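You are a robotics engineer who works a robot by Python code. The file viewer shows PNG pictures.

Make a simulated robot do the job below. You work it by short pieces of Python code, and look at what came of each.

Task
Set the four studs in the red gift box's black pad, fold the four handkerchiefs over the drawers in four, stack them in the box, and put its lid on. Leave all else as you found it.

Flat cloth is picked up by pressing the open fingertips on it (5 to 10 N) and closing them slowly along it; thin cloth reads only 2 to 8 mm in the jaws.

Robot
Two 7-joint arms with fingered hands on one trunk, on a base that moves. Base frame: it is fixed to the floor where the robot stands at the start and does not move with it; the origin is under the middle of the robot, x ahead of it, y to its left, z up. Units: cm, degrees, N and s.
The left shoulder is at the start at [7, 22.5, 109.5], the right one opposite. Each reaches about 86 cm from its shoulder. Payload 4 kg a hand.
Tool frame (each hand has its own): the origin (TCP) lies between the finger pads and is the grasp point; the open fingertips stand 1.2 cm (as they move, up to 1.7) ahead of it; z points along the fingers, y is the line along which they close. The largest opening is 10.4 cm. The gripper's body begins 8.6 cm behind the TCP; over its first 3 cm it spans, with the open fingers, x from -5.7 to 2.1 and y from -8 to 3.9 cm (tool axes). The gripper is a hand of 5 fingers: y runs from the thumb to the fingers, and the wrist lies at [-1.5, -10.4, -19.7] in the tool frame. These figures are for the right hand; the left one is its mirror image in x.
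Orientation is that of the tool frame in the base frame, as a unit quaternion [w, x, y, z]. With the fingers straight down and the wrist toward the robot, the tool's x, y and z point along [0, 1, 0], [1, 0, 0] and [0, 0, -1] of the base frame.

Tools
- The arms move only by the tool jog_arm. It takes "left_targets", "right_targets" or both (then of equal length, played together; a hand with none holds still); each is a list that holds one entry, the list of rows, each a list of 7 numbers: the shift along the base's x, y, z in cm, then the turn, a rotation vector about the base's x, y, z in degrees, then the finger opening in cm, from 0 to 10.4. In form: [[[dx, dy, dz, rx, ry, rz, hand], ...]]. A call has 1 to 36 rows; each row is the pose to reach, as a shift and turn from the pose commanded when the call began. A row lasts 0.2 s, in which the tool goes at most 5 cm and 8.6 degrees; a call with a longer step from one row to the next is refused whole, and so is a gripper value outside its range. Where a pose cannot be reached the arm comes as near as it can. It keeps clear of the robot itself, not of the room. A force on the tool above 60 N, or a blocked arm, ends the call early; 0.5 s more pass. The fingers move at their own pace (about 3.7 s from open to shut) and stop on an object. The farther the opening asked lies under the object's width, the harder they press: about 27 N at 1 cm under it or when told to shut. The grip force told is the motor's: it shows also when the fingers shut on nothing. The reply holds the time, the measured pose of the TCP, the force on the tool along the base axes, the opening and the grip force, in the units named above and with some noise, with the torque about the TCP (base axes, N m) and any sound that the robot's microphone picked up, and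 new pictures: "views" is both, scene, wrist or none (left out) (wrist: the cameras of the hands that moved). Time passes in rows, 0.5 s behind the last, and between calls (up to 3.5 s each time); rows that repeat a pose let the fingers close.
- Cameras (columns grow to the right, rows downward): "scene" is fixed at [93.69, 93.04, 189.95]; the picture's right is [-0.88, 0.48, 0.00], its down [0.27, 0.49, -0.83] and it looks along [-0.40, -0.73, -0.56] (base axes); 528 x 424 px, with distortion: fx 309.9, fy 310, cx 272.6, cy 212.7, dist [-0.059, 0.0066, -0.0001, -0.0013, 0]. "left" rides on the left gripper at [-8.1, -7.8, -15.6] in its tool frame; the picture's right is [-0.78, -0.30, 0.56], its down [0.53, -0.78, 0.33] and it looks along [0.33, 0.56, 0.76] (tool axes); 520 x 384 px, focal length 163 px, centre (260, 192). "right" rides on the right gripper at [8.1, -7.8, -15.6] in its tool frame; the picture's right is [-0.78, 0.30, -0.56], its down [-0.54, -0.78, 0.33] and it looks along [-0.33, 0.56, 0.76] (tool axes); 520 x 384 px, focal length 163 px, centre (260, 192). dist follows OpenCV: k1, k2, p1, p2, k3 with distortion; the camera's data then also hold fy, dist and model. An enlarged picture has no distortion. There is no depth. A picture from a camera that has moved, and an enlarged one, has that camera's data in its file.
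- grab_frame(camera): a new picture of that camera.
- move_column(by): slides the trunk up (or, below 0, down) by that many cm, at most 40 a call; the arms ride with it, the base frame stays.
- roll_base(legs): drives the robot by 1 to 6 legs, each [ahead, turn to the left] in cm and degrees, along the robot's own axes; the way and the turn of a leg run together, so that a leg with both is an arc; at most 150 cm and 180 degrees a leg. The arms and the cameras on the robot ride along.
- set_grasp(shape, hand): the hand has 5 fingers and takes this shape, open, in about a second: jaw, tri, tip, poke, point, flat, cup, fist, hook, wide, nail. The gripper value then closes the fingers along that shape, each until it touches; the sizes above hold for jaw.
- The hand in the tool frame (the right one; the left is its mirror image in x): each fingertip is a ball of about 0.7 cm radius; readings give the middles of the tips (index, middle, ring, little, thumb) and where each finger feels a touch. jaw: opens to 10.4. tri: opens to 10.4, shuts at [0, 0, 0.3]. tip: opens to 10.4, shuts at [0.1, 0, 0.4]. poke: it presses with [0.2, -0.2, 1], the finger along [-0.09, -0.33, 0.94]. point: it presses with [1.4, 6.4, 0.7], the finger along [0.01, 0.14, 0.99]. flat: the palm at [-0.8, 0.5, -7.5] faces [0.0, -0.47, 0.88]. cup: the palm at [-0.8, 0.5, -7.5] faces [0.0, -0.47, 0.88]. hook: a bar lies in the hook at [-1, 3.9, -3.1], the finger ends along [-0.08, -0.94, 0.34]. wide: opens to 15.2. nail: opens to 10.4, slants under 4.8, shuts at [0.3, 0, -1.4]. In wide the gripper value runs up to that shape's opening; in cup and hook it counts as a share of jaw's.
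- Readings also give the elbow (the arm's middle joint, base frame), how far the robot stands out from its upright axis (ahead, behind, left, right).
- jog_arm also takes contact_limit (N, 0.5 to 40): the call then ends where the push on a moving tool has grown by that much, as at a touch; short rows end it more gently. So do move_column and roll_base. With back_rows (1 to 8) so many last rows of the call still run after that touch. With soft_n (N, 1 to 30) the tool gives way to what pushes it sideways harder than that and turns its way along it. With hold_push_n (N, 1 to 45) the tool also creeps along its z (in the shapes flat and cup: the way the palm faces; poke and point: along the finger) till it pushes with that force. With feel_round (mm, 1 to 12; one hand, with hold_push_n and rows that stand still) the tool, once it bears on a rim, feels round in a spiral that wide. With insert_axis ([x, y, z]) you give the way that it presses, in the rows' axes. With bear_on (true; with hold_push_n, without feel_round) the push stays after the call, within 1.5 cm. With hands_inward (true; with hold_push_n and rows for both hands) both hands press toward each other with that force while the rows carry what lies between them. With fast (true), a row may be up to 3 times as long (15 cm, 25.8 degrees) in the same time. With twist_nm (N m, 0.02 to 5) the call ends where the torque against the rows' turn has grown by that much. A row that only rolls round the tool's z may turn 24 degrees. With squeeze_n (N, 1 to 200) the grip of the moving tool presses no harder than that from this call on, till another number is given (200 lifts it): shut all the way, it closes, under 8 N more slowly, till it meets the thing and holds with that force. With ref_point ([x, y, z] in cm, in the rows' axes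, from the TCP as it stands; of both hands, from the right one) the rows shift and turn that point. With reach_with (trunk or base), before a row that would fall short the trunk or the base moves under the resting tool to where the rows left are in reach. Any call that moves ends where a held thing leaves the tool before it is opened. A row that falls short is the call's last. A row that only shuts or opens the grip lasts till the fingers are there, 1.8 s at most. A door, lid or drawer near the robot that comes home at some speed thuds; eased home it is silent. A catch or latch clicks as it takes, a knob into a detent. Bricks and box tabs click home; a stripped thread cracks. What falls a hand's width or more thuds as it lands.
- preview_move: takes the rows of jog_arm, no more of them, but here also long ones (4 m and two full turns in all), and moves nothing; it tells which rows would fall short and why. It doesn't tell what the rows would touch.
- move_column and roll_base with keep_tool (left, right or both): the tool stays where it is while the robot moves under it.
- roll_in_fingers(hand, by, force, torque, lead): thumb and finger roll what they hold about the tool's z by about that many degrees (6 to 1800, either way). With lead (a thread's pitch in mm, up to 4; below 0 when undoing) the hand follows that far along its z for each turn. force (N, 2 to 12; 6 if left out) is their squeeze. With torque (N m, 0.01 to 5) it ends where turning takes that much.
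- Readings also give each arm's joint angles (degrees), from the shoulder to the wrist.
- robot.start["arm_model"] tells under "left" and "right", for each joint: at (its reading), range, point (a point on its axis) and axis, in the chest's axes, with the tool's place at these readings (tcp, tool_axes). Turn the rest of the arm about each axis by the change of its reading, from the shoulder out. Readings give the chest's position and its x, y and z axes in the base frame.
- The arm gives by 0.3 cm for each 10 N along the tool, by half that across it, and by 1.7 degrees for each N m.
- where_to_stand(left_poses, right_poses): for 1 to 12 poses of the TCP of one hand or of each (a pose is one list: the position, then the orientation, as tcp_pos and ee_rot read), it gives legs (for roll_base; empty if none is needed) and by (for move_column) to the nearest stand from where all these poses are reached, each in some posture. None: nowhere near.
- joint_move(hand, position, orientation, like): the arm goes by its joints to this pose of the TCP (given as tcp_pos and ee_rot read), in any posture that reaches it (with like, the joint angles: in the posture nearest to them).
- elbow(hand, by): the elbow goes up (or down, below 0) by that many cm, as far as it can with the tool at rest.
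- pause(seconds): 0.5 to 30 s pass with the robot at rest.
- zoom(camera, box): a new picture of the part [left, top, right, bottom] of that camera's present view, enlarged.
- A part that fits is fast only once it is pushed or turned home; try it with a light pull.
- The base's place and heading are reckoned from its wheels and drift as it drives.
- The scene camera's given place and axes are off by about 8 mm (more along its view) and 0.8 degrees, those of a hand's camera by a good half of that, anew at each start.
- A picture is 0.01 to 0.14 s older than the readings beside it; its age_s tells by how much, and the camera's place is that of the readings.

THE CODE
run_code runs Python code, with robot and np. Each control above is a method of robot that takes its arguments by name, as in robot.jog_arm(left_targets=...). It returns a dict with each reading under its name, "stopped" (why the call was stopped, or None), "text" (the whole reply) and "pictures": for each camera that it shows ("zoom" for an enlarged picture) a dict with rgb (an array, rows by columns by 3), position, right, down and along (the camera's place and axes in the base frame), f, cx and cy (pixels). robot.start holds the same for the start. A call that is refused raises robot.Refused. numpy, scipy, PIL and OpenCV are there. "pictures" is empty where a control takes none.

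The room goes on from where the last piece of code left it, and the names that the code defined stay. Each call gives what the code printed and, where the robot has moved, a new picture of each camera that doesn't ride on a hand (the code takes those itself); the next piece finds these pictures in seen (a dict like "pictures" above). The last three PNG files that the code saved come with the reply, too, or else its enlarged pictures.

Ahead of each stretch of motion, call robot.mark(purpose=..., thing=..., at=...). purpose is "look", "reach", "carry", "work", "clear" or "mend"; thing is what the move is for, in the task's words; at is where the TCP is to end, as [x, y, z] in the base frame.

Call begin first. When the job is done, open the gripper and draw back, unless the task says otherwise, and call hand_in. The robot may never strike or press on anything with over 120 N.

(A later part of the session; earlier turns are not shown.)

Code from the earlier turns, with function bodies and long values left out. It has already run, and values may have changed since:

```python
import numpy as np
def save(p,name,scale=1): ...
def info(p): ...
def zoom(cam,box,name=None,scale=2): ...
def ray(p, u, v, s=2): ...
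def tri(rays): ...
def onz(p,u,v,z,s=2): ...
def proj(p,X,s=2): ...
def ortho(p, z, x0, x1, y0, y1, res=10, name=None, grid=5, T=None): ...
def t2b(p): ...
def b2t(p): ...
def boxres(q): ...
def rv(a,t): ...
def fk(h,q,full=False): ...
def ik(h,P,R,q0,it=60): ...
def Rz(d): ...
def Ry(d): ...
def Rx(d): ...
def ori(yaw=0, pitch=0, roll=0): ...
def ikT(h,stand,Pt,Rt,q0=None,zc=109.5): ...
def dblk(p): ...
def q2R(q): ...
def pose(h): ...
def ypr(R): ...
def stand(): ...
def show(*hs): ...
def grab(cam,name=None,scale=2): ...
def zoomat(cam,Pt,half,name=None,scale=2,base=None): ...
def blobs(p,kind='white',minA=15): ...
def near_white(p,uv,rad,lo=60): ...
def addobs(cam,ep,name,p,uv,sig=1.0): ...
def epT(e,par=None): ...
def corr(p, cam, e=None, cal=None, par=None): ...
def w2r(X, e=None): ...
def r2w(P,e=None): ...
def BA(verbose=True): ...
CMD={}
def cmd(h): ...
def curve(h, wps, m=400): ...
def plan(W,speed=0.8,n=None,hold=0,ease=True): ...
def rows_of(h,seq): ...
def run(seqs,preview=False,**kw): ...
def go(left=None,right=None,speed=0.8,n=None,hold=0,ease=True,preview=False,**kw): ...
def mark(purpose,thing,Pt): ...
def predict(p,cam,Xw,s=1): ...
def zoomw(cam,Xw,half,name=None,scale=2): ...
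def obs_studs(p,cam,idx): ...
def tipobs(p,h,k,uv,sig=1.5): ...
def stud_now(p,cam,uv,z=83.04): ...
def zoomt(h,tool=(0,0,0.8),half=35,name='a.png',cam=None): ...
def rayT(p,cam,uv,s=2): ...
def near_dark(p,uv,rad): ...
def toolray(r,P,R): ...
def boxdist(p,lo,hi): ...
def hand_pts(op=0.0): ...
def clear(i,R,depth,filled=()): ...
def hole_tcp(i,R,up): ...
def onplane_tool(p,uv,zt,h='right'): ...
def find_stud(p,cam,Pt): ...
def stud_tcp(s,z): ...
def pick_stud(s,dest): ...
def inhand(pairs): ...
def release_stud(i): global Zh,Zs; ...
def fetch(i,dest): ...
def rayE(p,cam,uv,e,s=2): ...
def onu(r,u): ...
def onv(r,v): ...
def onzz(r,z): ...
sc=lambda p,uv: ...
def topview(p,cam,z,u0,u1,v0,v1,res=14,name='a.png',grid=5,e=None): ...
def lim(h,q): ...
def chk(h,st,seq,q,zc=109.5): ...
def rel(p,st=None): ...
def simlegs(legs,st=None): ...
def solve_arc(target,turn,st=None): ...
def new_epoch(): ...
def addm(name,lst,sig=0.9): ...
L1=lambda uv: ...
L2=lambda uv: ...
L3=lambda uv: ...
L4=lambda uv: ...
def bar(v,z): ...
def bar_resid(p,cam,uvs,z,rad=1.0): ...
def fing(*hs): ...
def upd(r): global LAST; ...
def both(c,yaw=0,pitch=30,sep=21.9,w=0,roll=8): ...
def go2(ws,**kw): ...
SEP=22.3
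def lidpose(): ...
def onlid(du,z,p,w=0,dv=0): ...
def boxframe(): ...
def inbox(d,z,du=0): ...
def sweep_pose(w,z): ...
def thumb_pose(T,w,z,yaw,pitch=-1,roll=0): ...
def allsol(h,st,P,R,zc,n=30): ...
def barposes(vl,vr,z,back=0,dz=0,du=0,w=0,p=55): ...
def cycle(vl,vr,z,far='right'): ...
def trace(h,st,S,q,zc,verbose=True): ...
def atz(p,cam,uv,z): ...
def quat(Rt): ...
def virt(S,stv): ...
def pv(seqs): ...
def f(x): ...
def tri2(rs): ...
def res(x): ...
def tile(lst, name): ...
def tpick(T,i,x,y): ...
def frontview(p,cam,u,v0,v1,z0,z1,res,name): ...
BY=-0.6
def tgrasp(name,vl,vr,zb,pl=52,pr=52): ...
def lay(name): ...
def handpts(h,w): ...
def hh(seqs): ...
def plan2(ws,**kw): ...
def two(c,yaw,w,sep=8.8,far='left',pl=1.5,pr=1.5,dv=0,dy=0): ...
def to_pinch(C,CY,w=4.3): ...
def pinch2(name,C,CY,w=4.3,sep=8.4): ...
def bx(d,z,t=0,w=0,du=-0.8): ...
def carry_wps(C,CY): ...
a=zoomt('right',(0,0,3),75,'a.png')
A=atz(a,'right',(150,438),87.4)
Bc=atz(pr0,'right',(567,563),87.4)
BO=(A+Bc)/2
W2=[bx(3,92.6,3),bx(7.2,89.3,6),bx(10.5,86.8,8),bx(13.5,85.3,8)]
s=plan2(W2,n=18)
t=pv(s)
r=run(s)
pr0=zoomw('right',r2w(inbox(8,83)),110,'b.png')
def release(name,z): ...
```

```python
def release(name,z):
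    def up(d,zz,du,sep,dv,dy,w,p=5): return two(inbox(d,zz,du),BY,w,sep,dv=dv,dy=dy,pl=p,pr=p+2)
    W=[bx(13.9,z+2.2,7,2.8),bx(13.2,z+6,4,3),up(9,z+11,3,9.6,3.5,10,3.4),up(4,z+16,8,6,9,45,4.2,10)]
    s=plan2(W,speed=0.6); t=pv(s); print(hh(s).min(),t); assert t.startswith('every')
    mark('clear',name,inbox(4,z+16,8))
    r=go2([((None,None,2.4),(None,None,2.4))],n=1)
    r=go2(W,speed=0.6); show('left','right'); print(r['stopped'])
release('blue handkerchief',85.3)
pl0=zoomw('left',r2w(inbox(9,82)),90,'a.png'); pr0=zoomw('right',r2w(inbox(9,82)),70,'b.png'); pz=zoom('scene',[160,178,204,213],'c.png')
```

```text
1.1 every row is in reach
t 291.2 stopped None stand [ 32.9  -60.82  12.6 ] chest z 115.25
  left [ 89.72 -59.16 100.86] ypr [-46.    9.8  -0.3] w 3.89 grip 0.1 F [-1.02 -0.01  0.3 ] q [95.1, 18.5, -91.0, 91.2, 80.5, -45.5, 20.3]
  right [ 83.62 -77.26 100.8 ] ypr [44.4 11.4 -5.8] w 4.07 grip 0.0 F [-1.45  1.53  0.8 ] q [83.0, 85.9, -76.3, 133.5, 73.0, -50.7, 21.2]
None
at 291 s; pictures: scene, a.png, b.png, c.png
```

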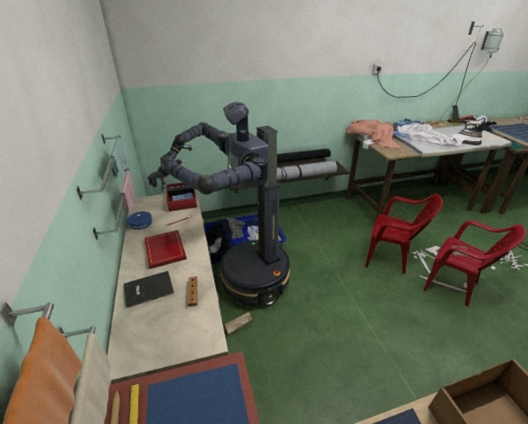

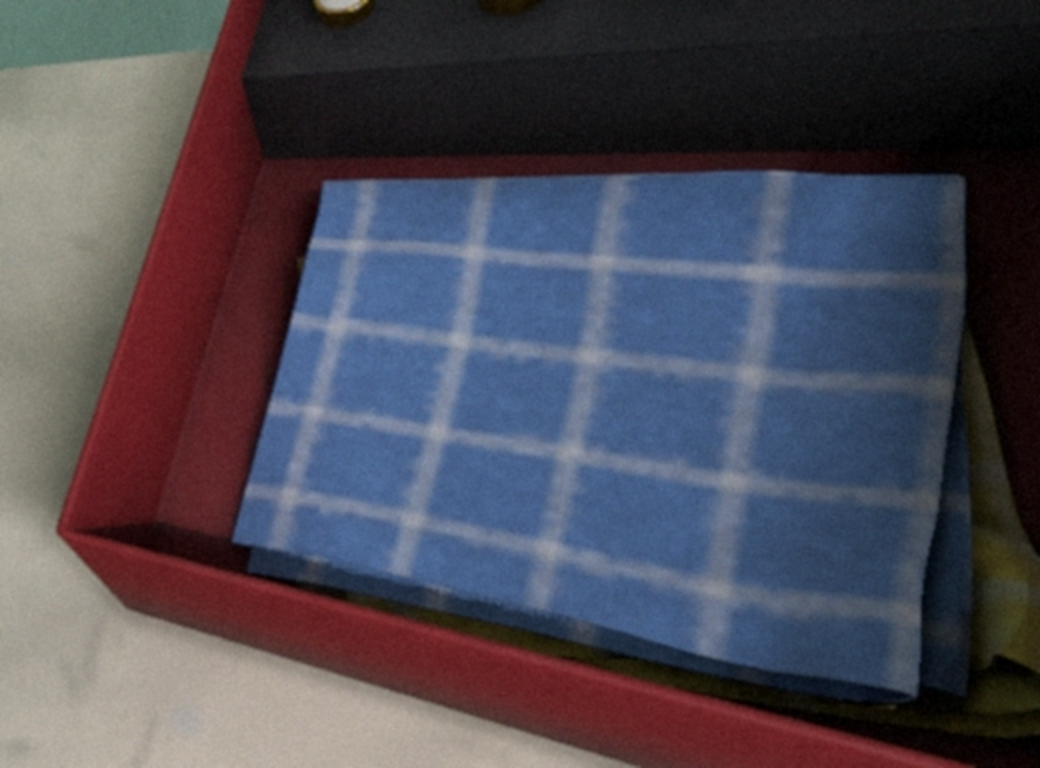

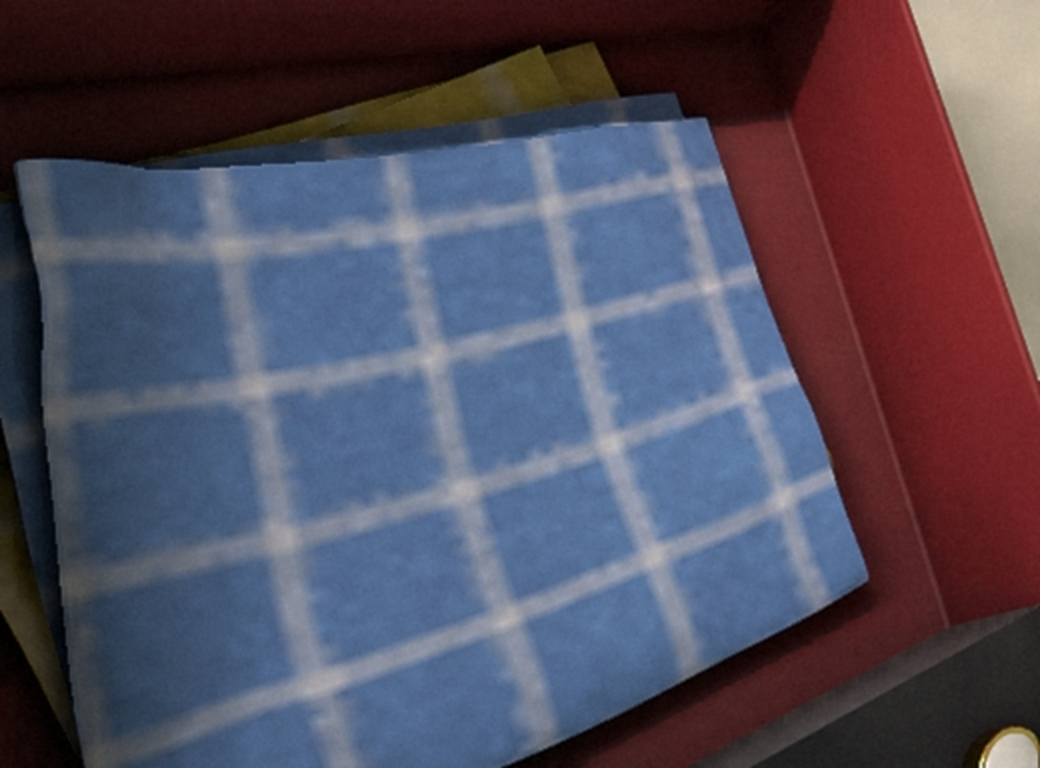

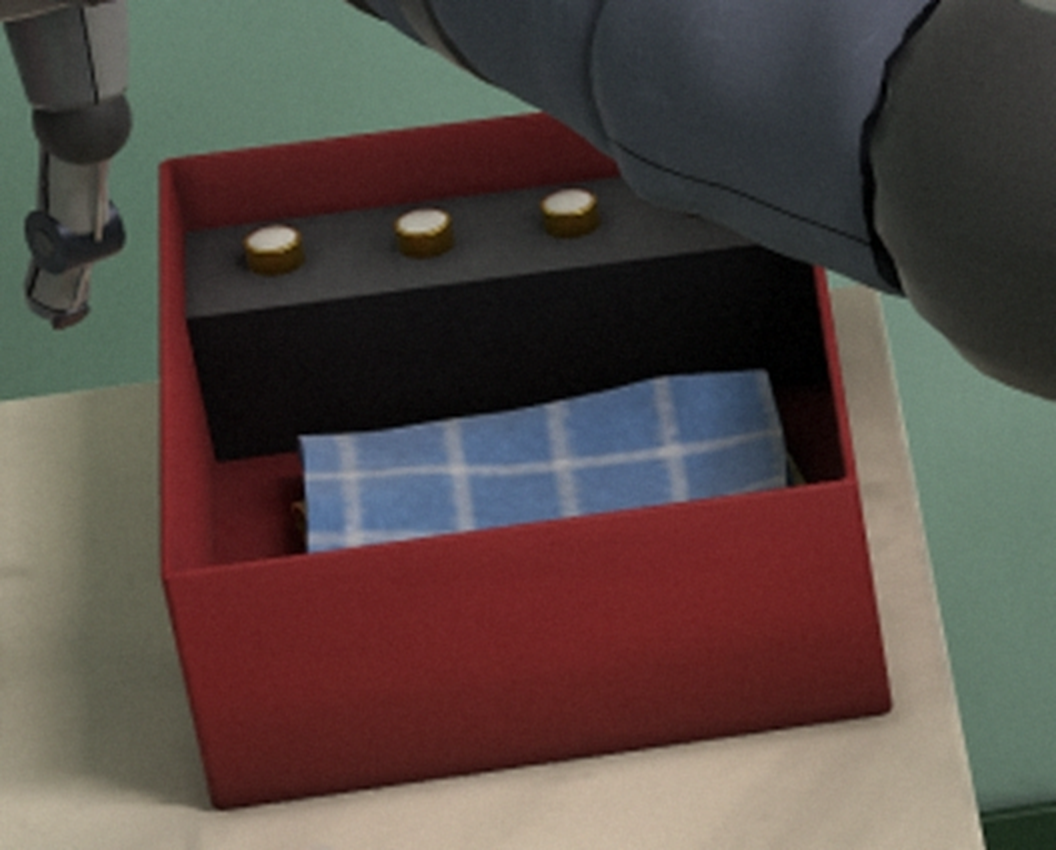

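```python
for n,a_,b_ in (('far trail',(235,541),(708,118)),('far ridge',(324,182),(868,579)),('near trail',(918,697),(17,159))):
    print(n,np.round(tri2([rayT(pl0,'left',a_),rayT(pr0,'right',b_)]),1))
print('near ridge',np.round(tri2([rayT(pl0,'left',(964,177)),rayT(pz,'scene',(766,371))]),1))
vl,vr,zb=-42.75,-64.35,129.94
W=[barposes(vl-3,vr-3,zb,10,-14,-3,4.2,36),barposes(vl,vr,zb,9,-2,-1,4.2,49),barposes(vl,vr,zb,4.2,0,0,4.2,52)]
s=plan2(W,speed=0.8); t=pv(s); print(hh(s).min(),t); assert t.startswith('every')
mark('reach','teal handkerchief',(W[-1][0][0]+W[-1][1][0])/2)
r=run(s); show('left','right')
pl0=grab('left'); pr0=grab('right')
frontview(pl0,'left',104.4,-72,-36,114,134,28,'a.png'); frontview(pr0,'right',104.4,-72,-36,114,134,28,'b.png')
pz=zoom('scene',[90,130,160,186],'c.png')
```

```text
far trail [ 84.8 -67.1  80.6]
far ridge [ 84.5 -80.1  81.9]
near trail [ 71.7 -66.6  82.5]
near ridge [ 71.4 -79.8  82.3]
6.2 every row is in reach
t 294.6 stopped None stand [ 32.89 -60.83  12.6 ] chest z 115.35
  left [102.31 -42.1  131.9 ] ypr [-1.1 51.9 -7.5] w 3.89 grip 0.1 F [-1.96  0.09  1.5 ] q [107.0, 28.8, -78.7, 84.8, 37.2, -44.9, 64.2]
  right [102.36 -64.92 131.8 ] ypr [-0.5 51.6  7.9] w 4.07 grip 0.0 F [-0.98  2.65  0.5 ] q [105.7, 42.0, -73.5, 102.7, 26.6, -74.8, 70.6]
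at 295 s; pictures: scene, a.png, b.png, c.png
```

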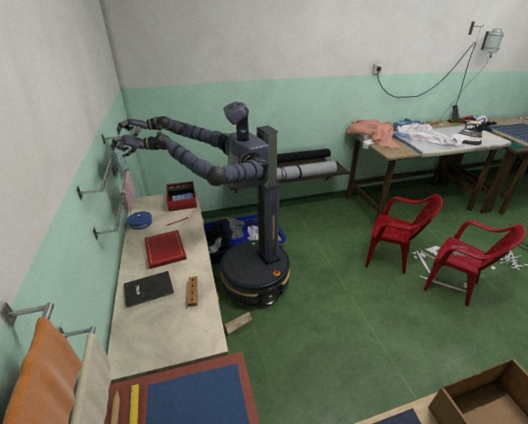

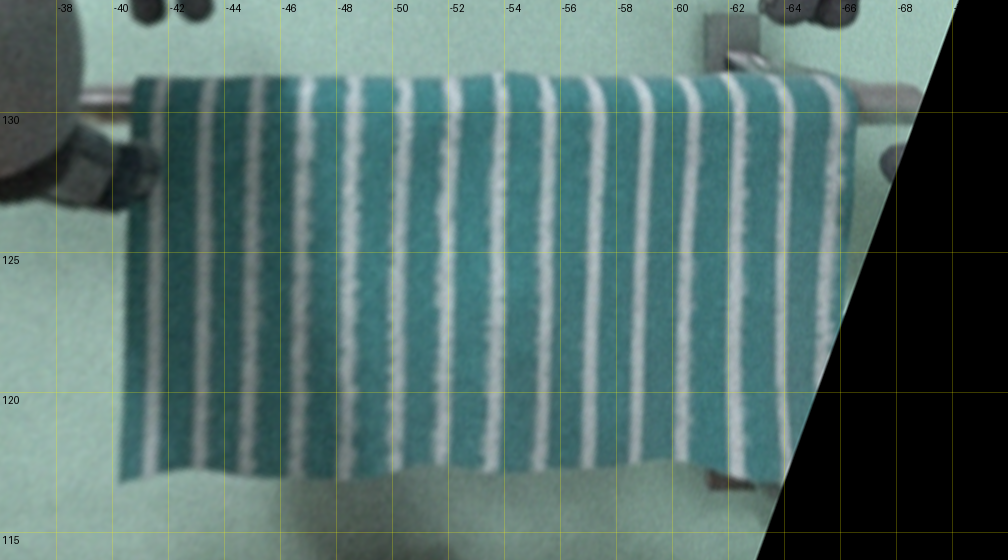

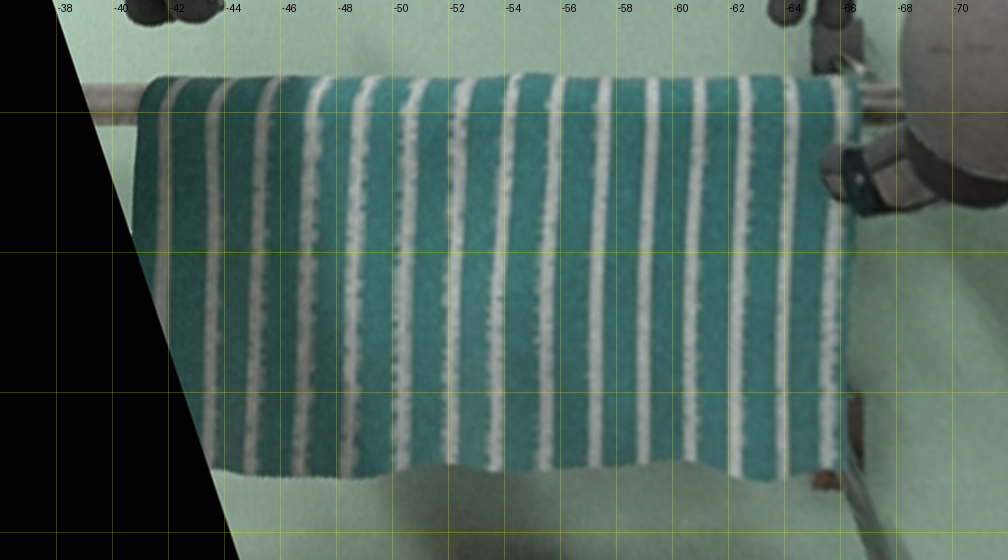

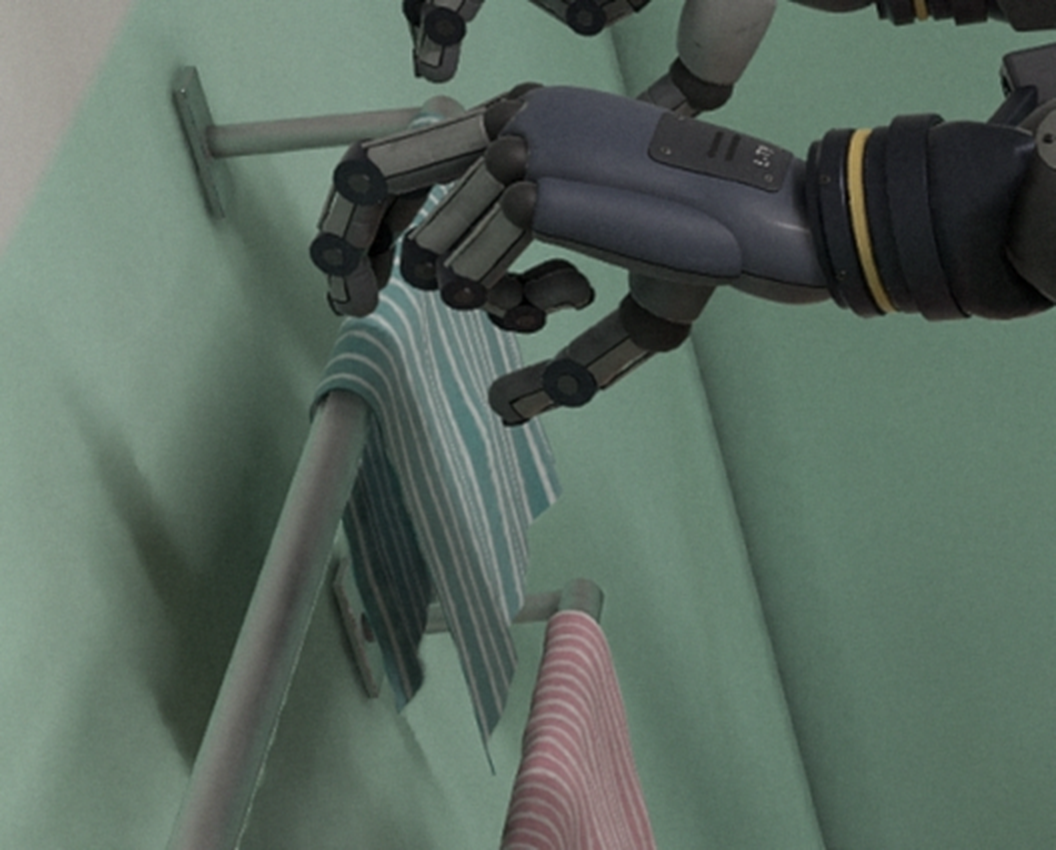

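```python
CMD.clear()
vl,vr=-42.9,-64.5
bp=tgrasp('teal handkerchief',vl,vr,zb)
a=zoomt('left',(0,0,0.8),60,'a.png',cam='right'); b=zoomt('right',(0,0,0.8),60,'b.png',cam='left')
```

```text
t 296.3 stopped None stand [ 32.9  -60.82  12.6 ] chest z 115.33
  left [105.67 -42.93 129.74] ypr [-0.5 51.6 -8.4] w 3.51 grip 0.0 F [-2.31 -0.19  1.2 ] q [104.0, 24.4, -78.9, 77.9, 34.4, -41.2, 64.3]
  right [105.66 -64.44 129.79] ypr [-0.2 52.   7.7] w 3.66 grip 0.0 F [-1.97  3.46  0.4 ] q [103.6, 40.6, -76.0, 97.8, 23.2, -69.5, 72.1]
t 299.1 stopped None stand [ 32.9  -60.82  12.6 ] chest z 115.33
  left [105.82 -42.98 129.77] ypr [-0.4 51.6 -8.5] w 0.33 grip 5.2 F [1.12 0.04 2.9 ] q [104.1, 24.2, -78.9, 77.7, 34.4, -41.2, 64.3]
  right [105.82 -64.53 129.91] ypr [-0.5 52.   7.8] w 0.48 grip 5.0 F [3.15 2.   3.6 ] q [103.7, 40.6, -75.9, 97.6, 23.2, -69.5, 72.0]
t 302.5 stopped None stand [ 32.9  -60.82  12.6 ] chest z 115.32
  left [103.3  -42.52 131.62] ypr [-0.4 51.7 -8.5] w 0.15 grip 5.1 F [-2.1  -0.24  0.3 ] q [106.7, 27.2, -79.1, 82.4, 37.0, -43.8, 64.4]
  right [103.24 -64.89 131.68] ypr [-0.5 52.   8.1] w 0.26 grip 5.2 F [-0.11  2.43  0.1 ] q [105.4, 41.8, -74.0, 101.3, 26.0, -72.9, 70.8]
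at 303 s; pictures: scene, a.png, b.png
```

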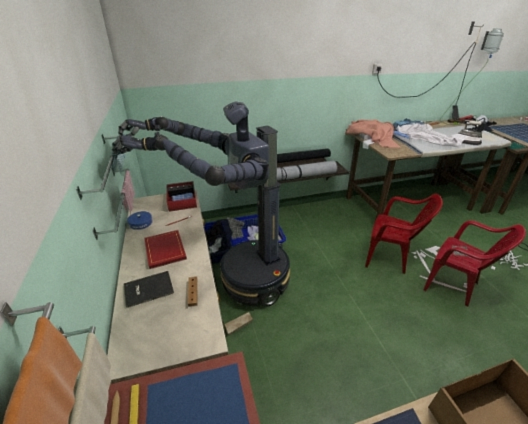

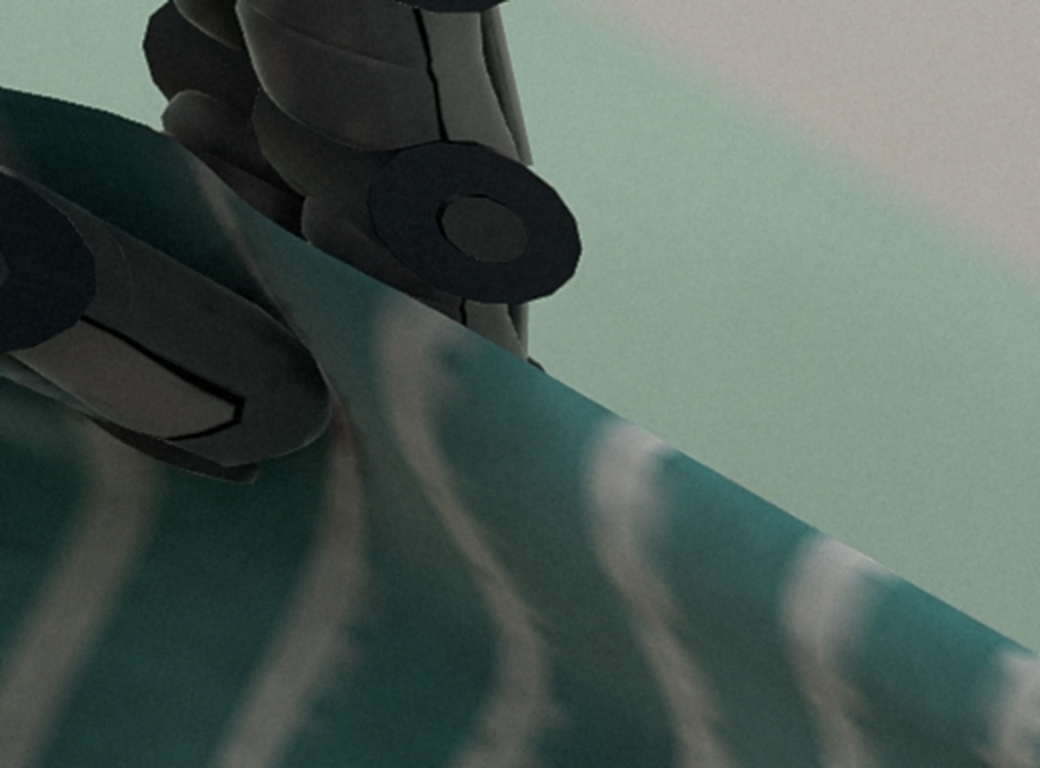

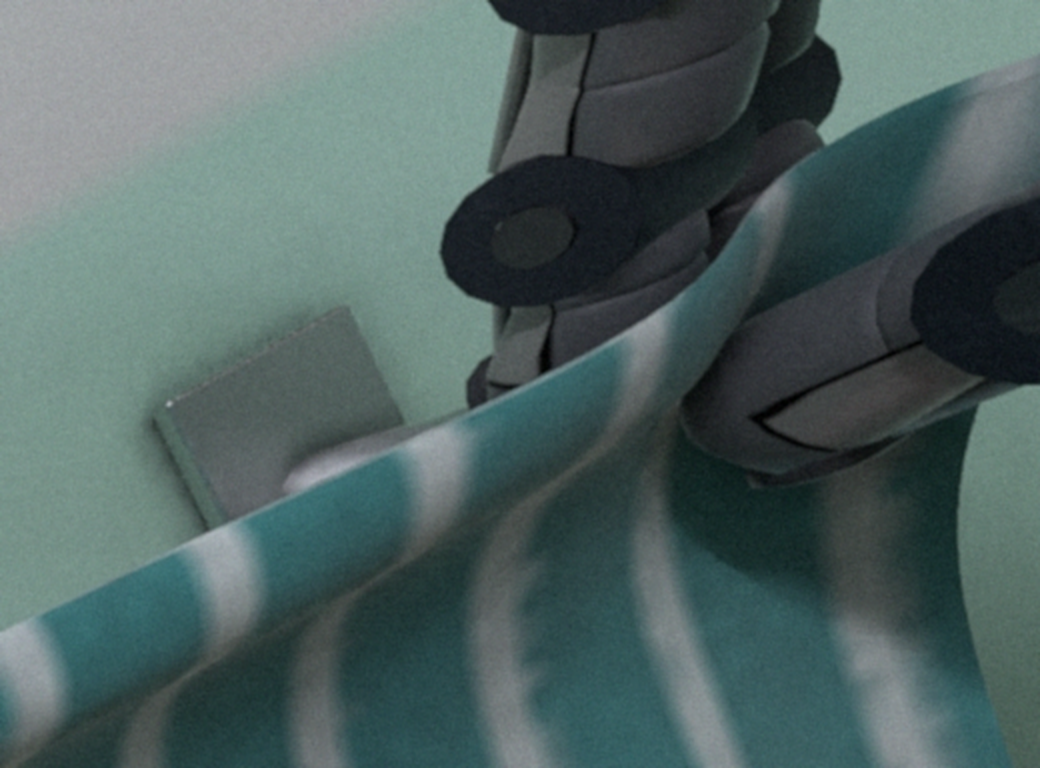

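```python
W=[bp(3,0,6,-2),bp(3,0,10.5,-6),both([93.5,-45,134],2,46,SEP,0),onlid(4.5,33,38,dv=-3),onlid(7.5,21,31),onlid(8.3,13,28)]
s=plan2(W,speed=0.55); t=pv(s); print(hh(s).min(),t); assert t.startswith('every')
mark('carry','teal handkerchief',(W[-1][0][0]+W[-1][1][0])/2)
r=run(s,squeeze_n=10); show('left','right'); print(r['stopped'])
pr0=grab('right','b.png'); pz=zoom('scene',[115,195,205,267],'c.png')
```

```text
5.8 every row is in reach
t 310.0 stopped None stand [ 32.9  -60.82  12.6 ] chest z 115.33
  left [ 96.1  -15.69  95.24] ypr [ 7.  28.2 -8.2] w 0.0 grip 10.7 F [-0.72 -0.46  0.7 ] q [79.4, 58.5, -88.8, 87.0, 43.0, -22.5, 54.3]
  right [ 98.8  -37.8   95.23] ypr [ 7.3 28.3  7.9] w 0.26 grip 10.1 F [-0.57  1.72  0.4 ] q [81.5, 4.4, -92.6, 77.0, 16.5, -70.9, 94.6]
None
at 311 s; pictures: scene, b.png, c.png
```

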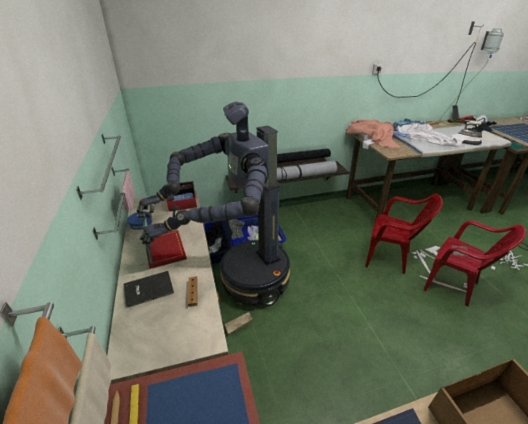

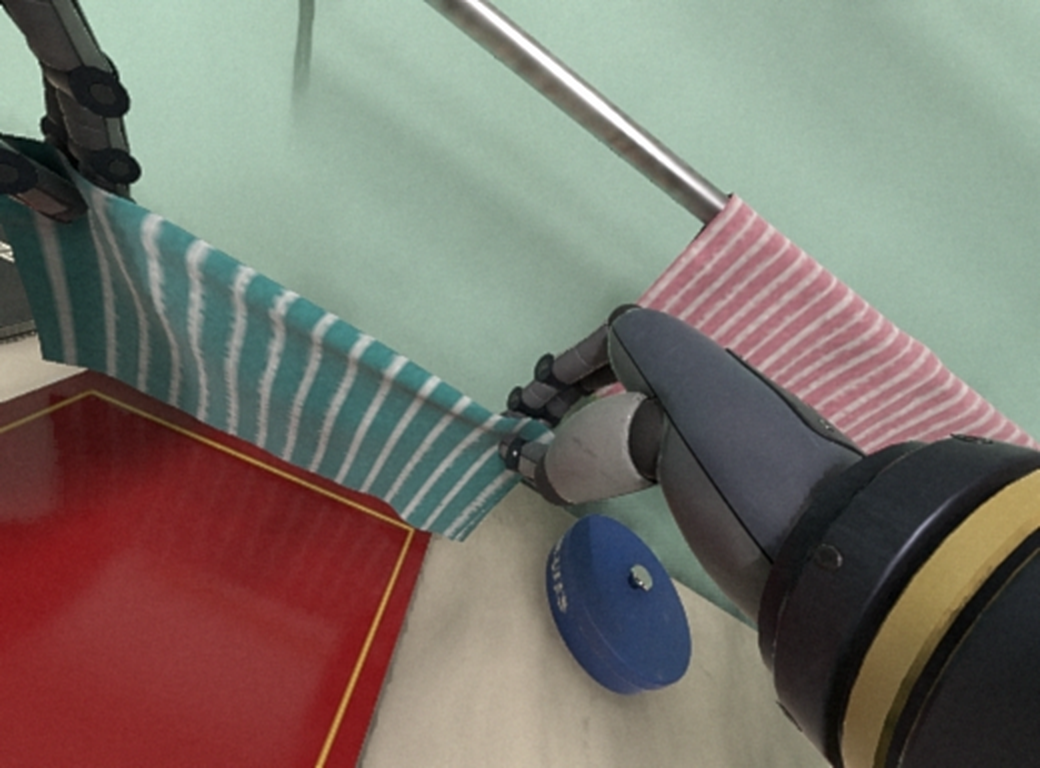

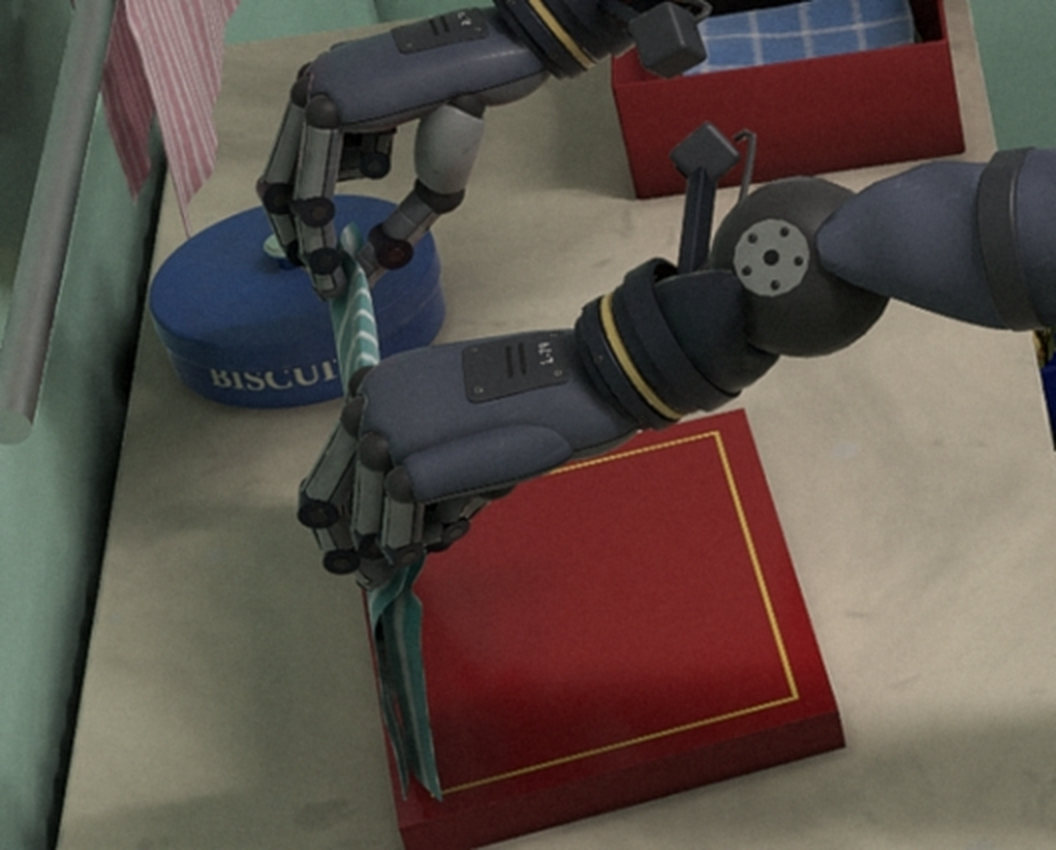

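```python
lay('teal handkerchief')
pl0=grab('left'); pr0=grab('right'); pz=zoom('scene',[135,220,195,268],'c.png')
topview(pl0,'left',82.5,78,102,-44,-12,res=28,name='a.png',grid=2); topview(pr0,'right',82.5,78,102,-44,-12,res=28,name='b.png',grid=2)
```

```text
t 313.8 stopped None stand [ 32.9  -60.82  12.6 ] chest z 115.22
  left [ 83.55 -17.25  84.07] ypr [ 6.8 19.8 -8. ] w 0.0 grip 9.8 F [-1.36  0.63  0.3 ] q [61.5, 71.2, -85.4, 104.8, 23.4, -24.2, 70.6]
  right [ 86.26 -39.38  84.15] ypr [ 7.  20.   8.4] w 0.26 grip 9.8 F [-0.16  1.7   0.7 ] q [71.0, 5.5, -98.5, 92.9, 12.3, -83.5, 105.7]
t 316.7 stopped None stand [ 32.9  -60.82  12.6 ] chest z 115.26
  left [ 80.36 -17.66  89.24] ypr [ 7.1 16.  -8.1] w 4.07 grip 0.0 F [-0.52 -0.42 -1.3 ] q [70.2, 77.9, -86.9, 113.8, 41.4, -31.4, 58.0]
  right [ 83.1  -39.79  89.27] ypr [ 7.2 16.   8.3] w 4.14 grip 0.1 F [-0.24  0.66 -0.1 ] q [74.8, 6.0, -93.3, 100.9, 20.6, -91.2, 103.0]
at 317 s; pictures: scene, c.png, a.png, b.png
```

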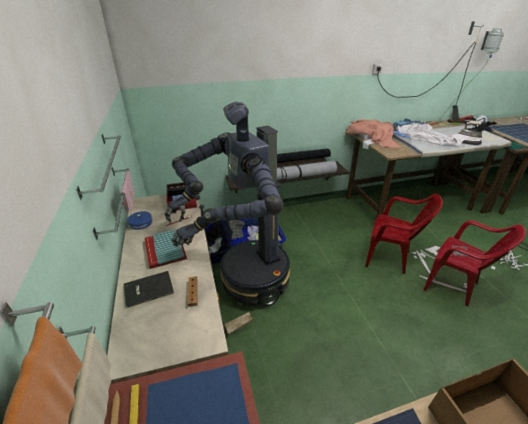

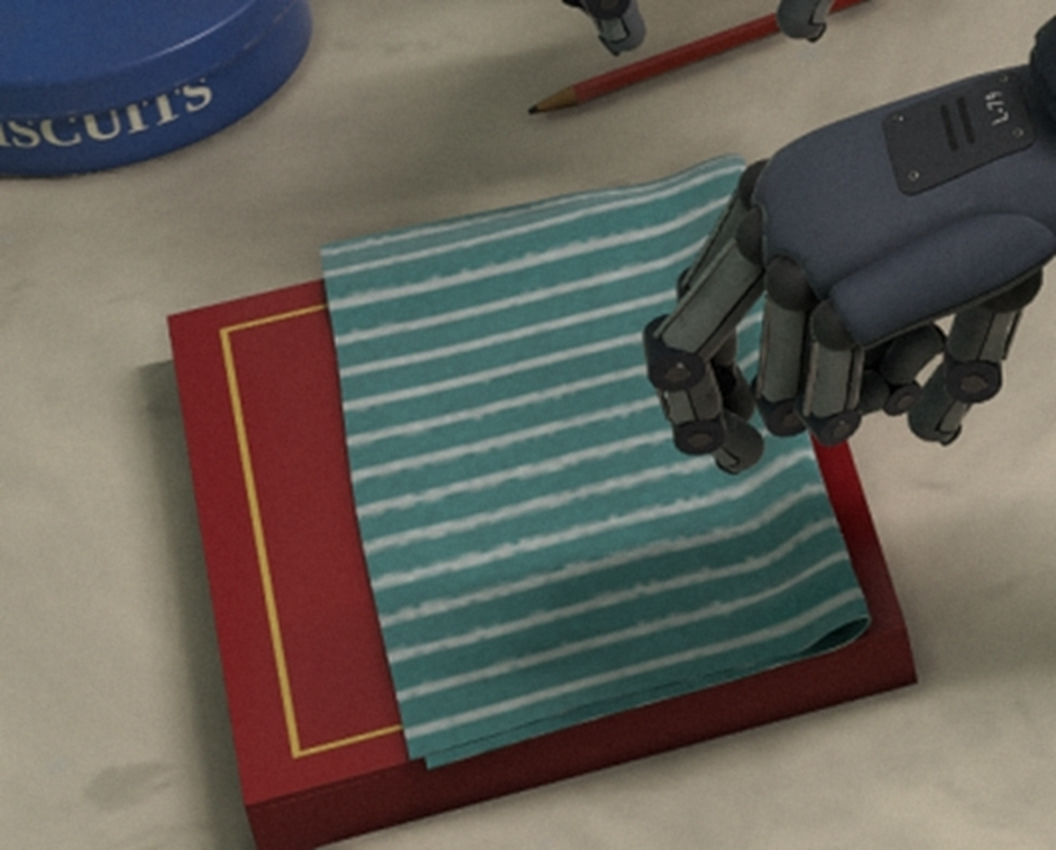

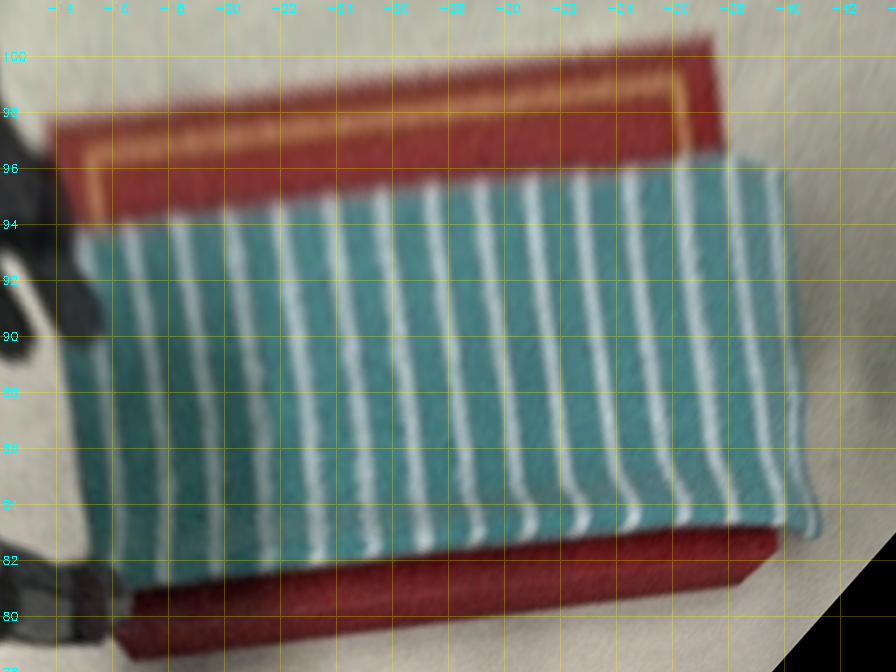

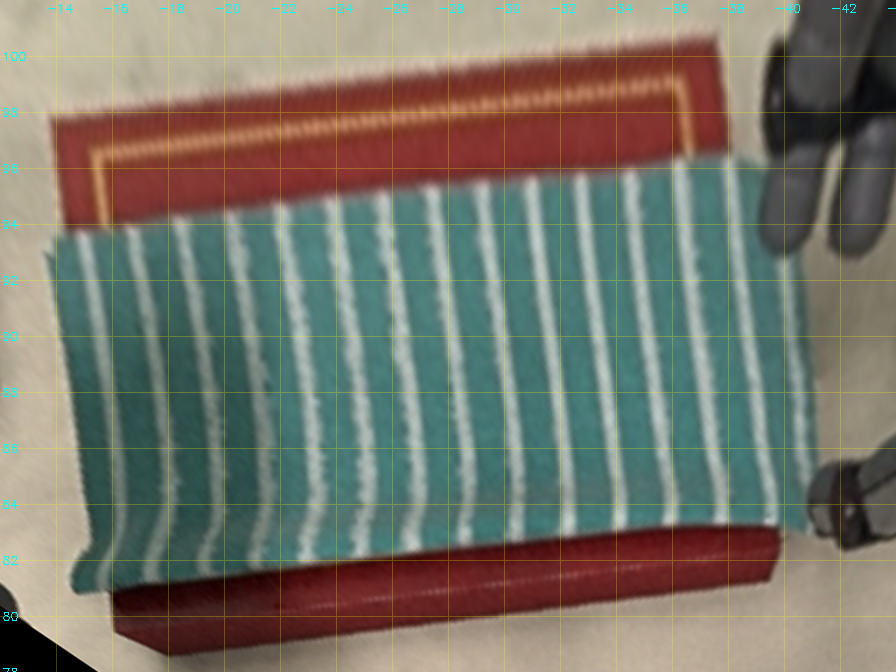

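```python
def pinch3(name,C,CY,w=4.7,sep=8.4):
    W=[two(C+[-1.5,0,7],CY,w,7,dv=8,dy=45,pl=8,pr=8),two(C+[0,0,5.5],CY,w,9.4,dv=2.5,dy=8),two(C+[0,0,3.4],CY,w,sep),two(C+[0,0,1.9],CY,w,sep)]
    s=plan2(W,speed=0.7); t=pv(s); print(hh(s).min(),t); assert t.startswith('every')
    mark('reach',name,C+[0,0,1.4])
    r=run(s); show('left','right'); assert not r['stopped']
    r=go2([((None,None,None),(None,None,None))],n=4,hold_push_n=7); show('left','right')
    mark('work',name,C+[0,0,1.4])
    r=go2([((None,None,0),(None,None,0))],n=14,ease=False,hold_push_n=7,squeeze_n=15); show('left','right'); print(r['stopped'])
C=np.array([88.85,-28.0,82.21]); CY=6.3
pinch3('teal handkerchief',C,CY)
a=zoomt('right',(0,0,0.8),70,'a.png'); pz=zoom('scene',[135,215,200,267],'c.png')
```

```text
1.1 every row is in reach
t 320.7 stopped None stand [ 32.9  -60.82  12.6 ] chest z 115.33
  left [ 93.02 -27.53  84.1 ] ypr [-83.6   1.4  -0. ] w 4.51 grip 0.1 F [-0.31  0.03  0.6 ] q [76.9, 20.9, -80.5, 28.5, 118.7, -82.6, -94.2]
  right [ 84.69 -28.45  84.11] ypr [96.6  1.2 -5.9] w 4.59 grip 0.1 F [-0.59  1.31 -0.3 ] q [76.8, -8.7, -90.4, 50.0, 93.6, -46.5, -33.3]
t 321.8 stopped None stand [ 32.9  -60.82  12.6 ] chest z 115.35
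  left [ 93.09 -27.6   83.61] ypr [-83.5   1.3   0.1] w 4.62 grip 0.1 F [-1.1  1.3  8.4] q [76.5, 19.9, -80.3, 26.7, 118.3, -82.5, -95.2]
  right [ 84.73 -28.47  83.59] ypr [96.5  1.2 -6. ] w 4.62 grip 0.2 F [0.08 1.04 4.3 ] q [76.1, -9.1, -90.4, 49.0, 93.5, -46.2, -34.1]
t 326.5 stopped None stand [ 32.9  -60.82  12.6 ] chest z 115.33
  left [ 93.07 -27.75  83.41] ypr [-83.5   1.6   0.1] w 0.81 grip 15.2 F [-1.13 -0.45  8.1 ] q [76.2, 19.5, -79.8, 25.8, 118.4, -82.7, -95.8]
  right [ 84.73 -28.37  83.54] ypr [96.4  1.6 -6.1] w 0.78 grip 14.7 F [-0.13  2.53  8.7 ] q [75.8, -9.1, -90.0, 48.8, 93.4, -45.9, -34.4]
None
at 327 s; pictures: scene, a.png, c.png
```

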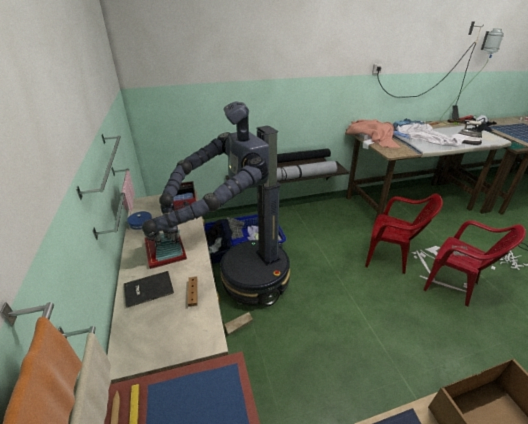

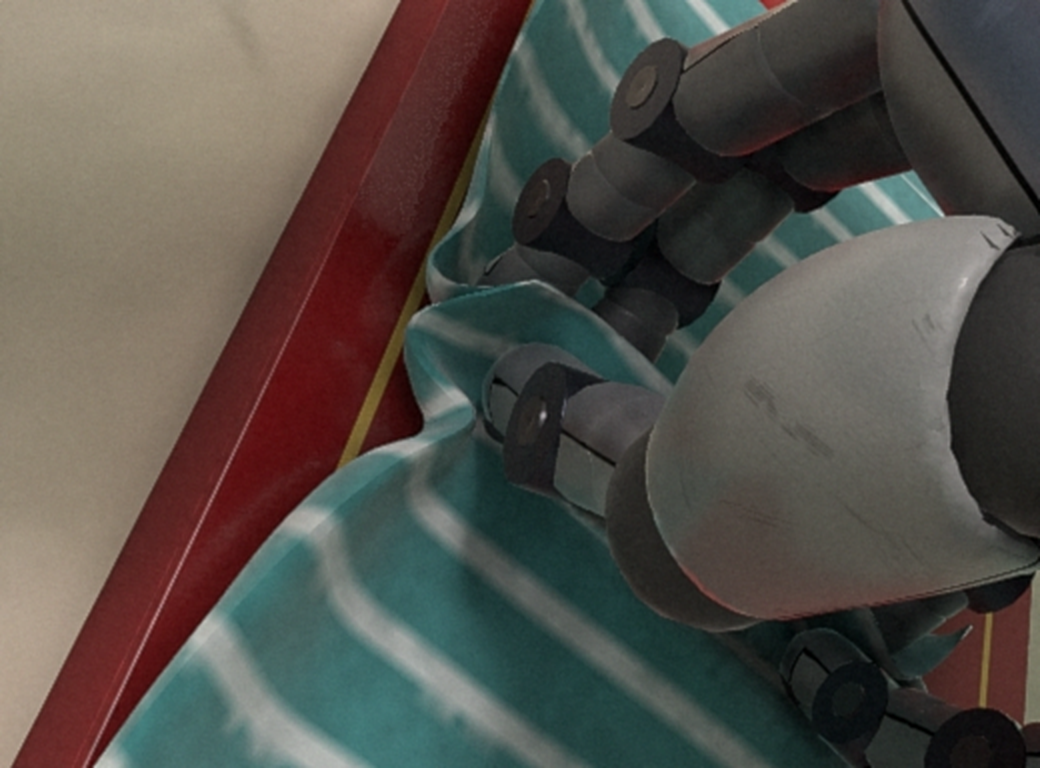

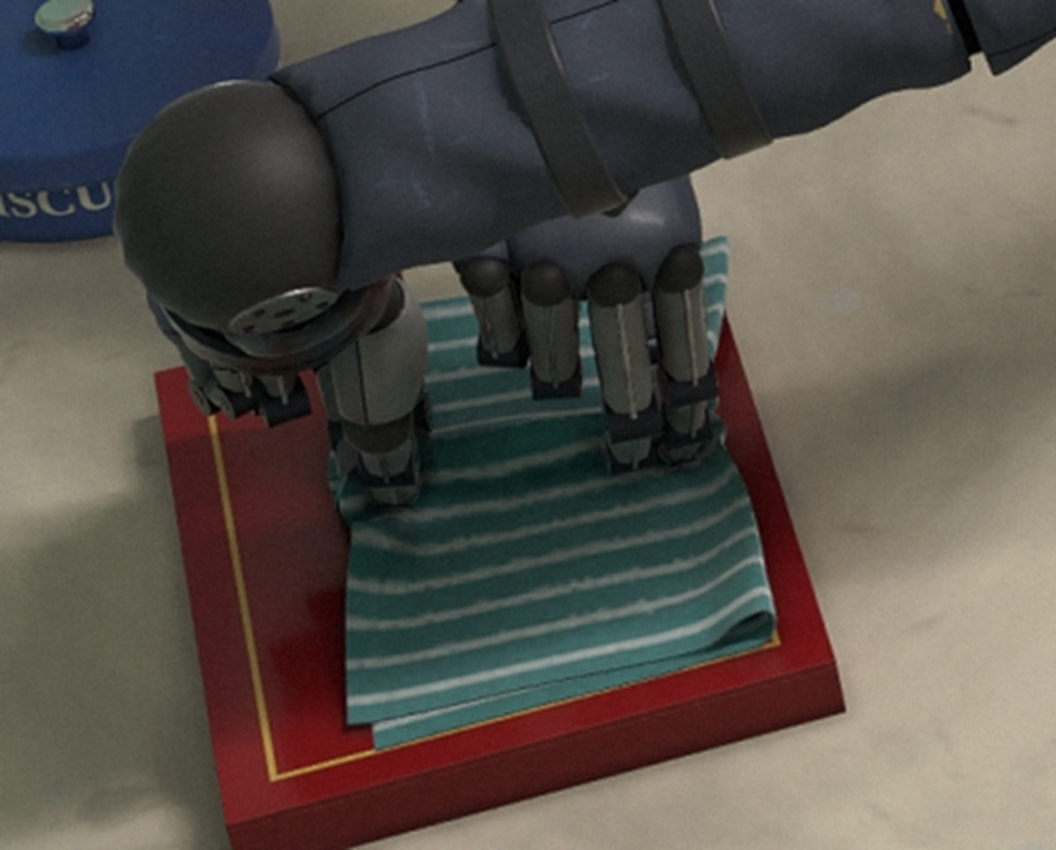

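```python
CMD.clear()
W=carry_wps(C,CY); W2=[bx(3,92.6,3),bx(7.2,89.3,6),bx(10.5,86.8,8),bx(13.3,85.6,8)]
s=plan2(W+W2,speed=0.9); t=pv(s); print(hh(s).min(),t); assert t.startswith('every')
mark('carry','teal handkerchief',inbox(-3,95.5,-0.8))
r=go2(W[:1],n=4,ease=False); r=go2(W[1:],speed=0.5); show('left','right'); print(r['stopped'])
a=zoomt('right',(0,0,3),75,'a.png'); b=zoomt('right',(0,0,4),75,'b.png',cam='left'); pz=zoom('scene',[145,160,215,216],'c.png')
```

```text
1.1 every row is in reach
t 332.3 stopped None stand [ 32.9  -60.82  12.6 ] chest z 115.37
  left [ 82.1  -61.02  94.95] ypr [-90.4   1.3  -0.4] w 0.44 grip 15.7 F [ 0.51  1.44 -0.5 ] q [85.1, 13.3, -84.9, 83.8, 107.4, -61.9, -37.7]
  right [ 73.87 -61.16  95.03] ypr [89.3  1.5 -5.7] w 0.07 grip 6.8 F [-1.35  1.04  0.1 ] q [89.9, 56.4, -91.7, 131.4, 84.3, -50.1, -2.0]
None
at 334 s; pictures: scene, a.png, b.png, c.png
```

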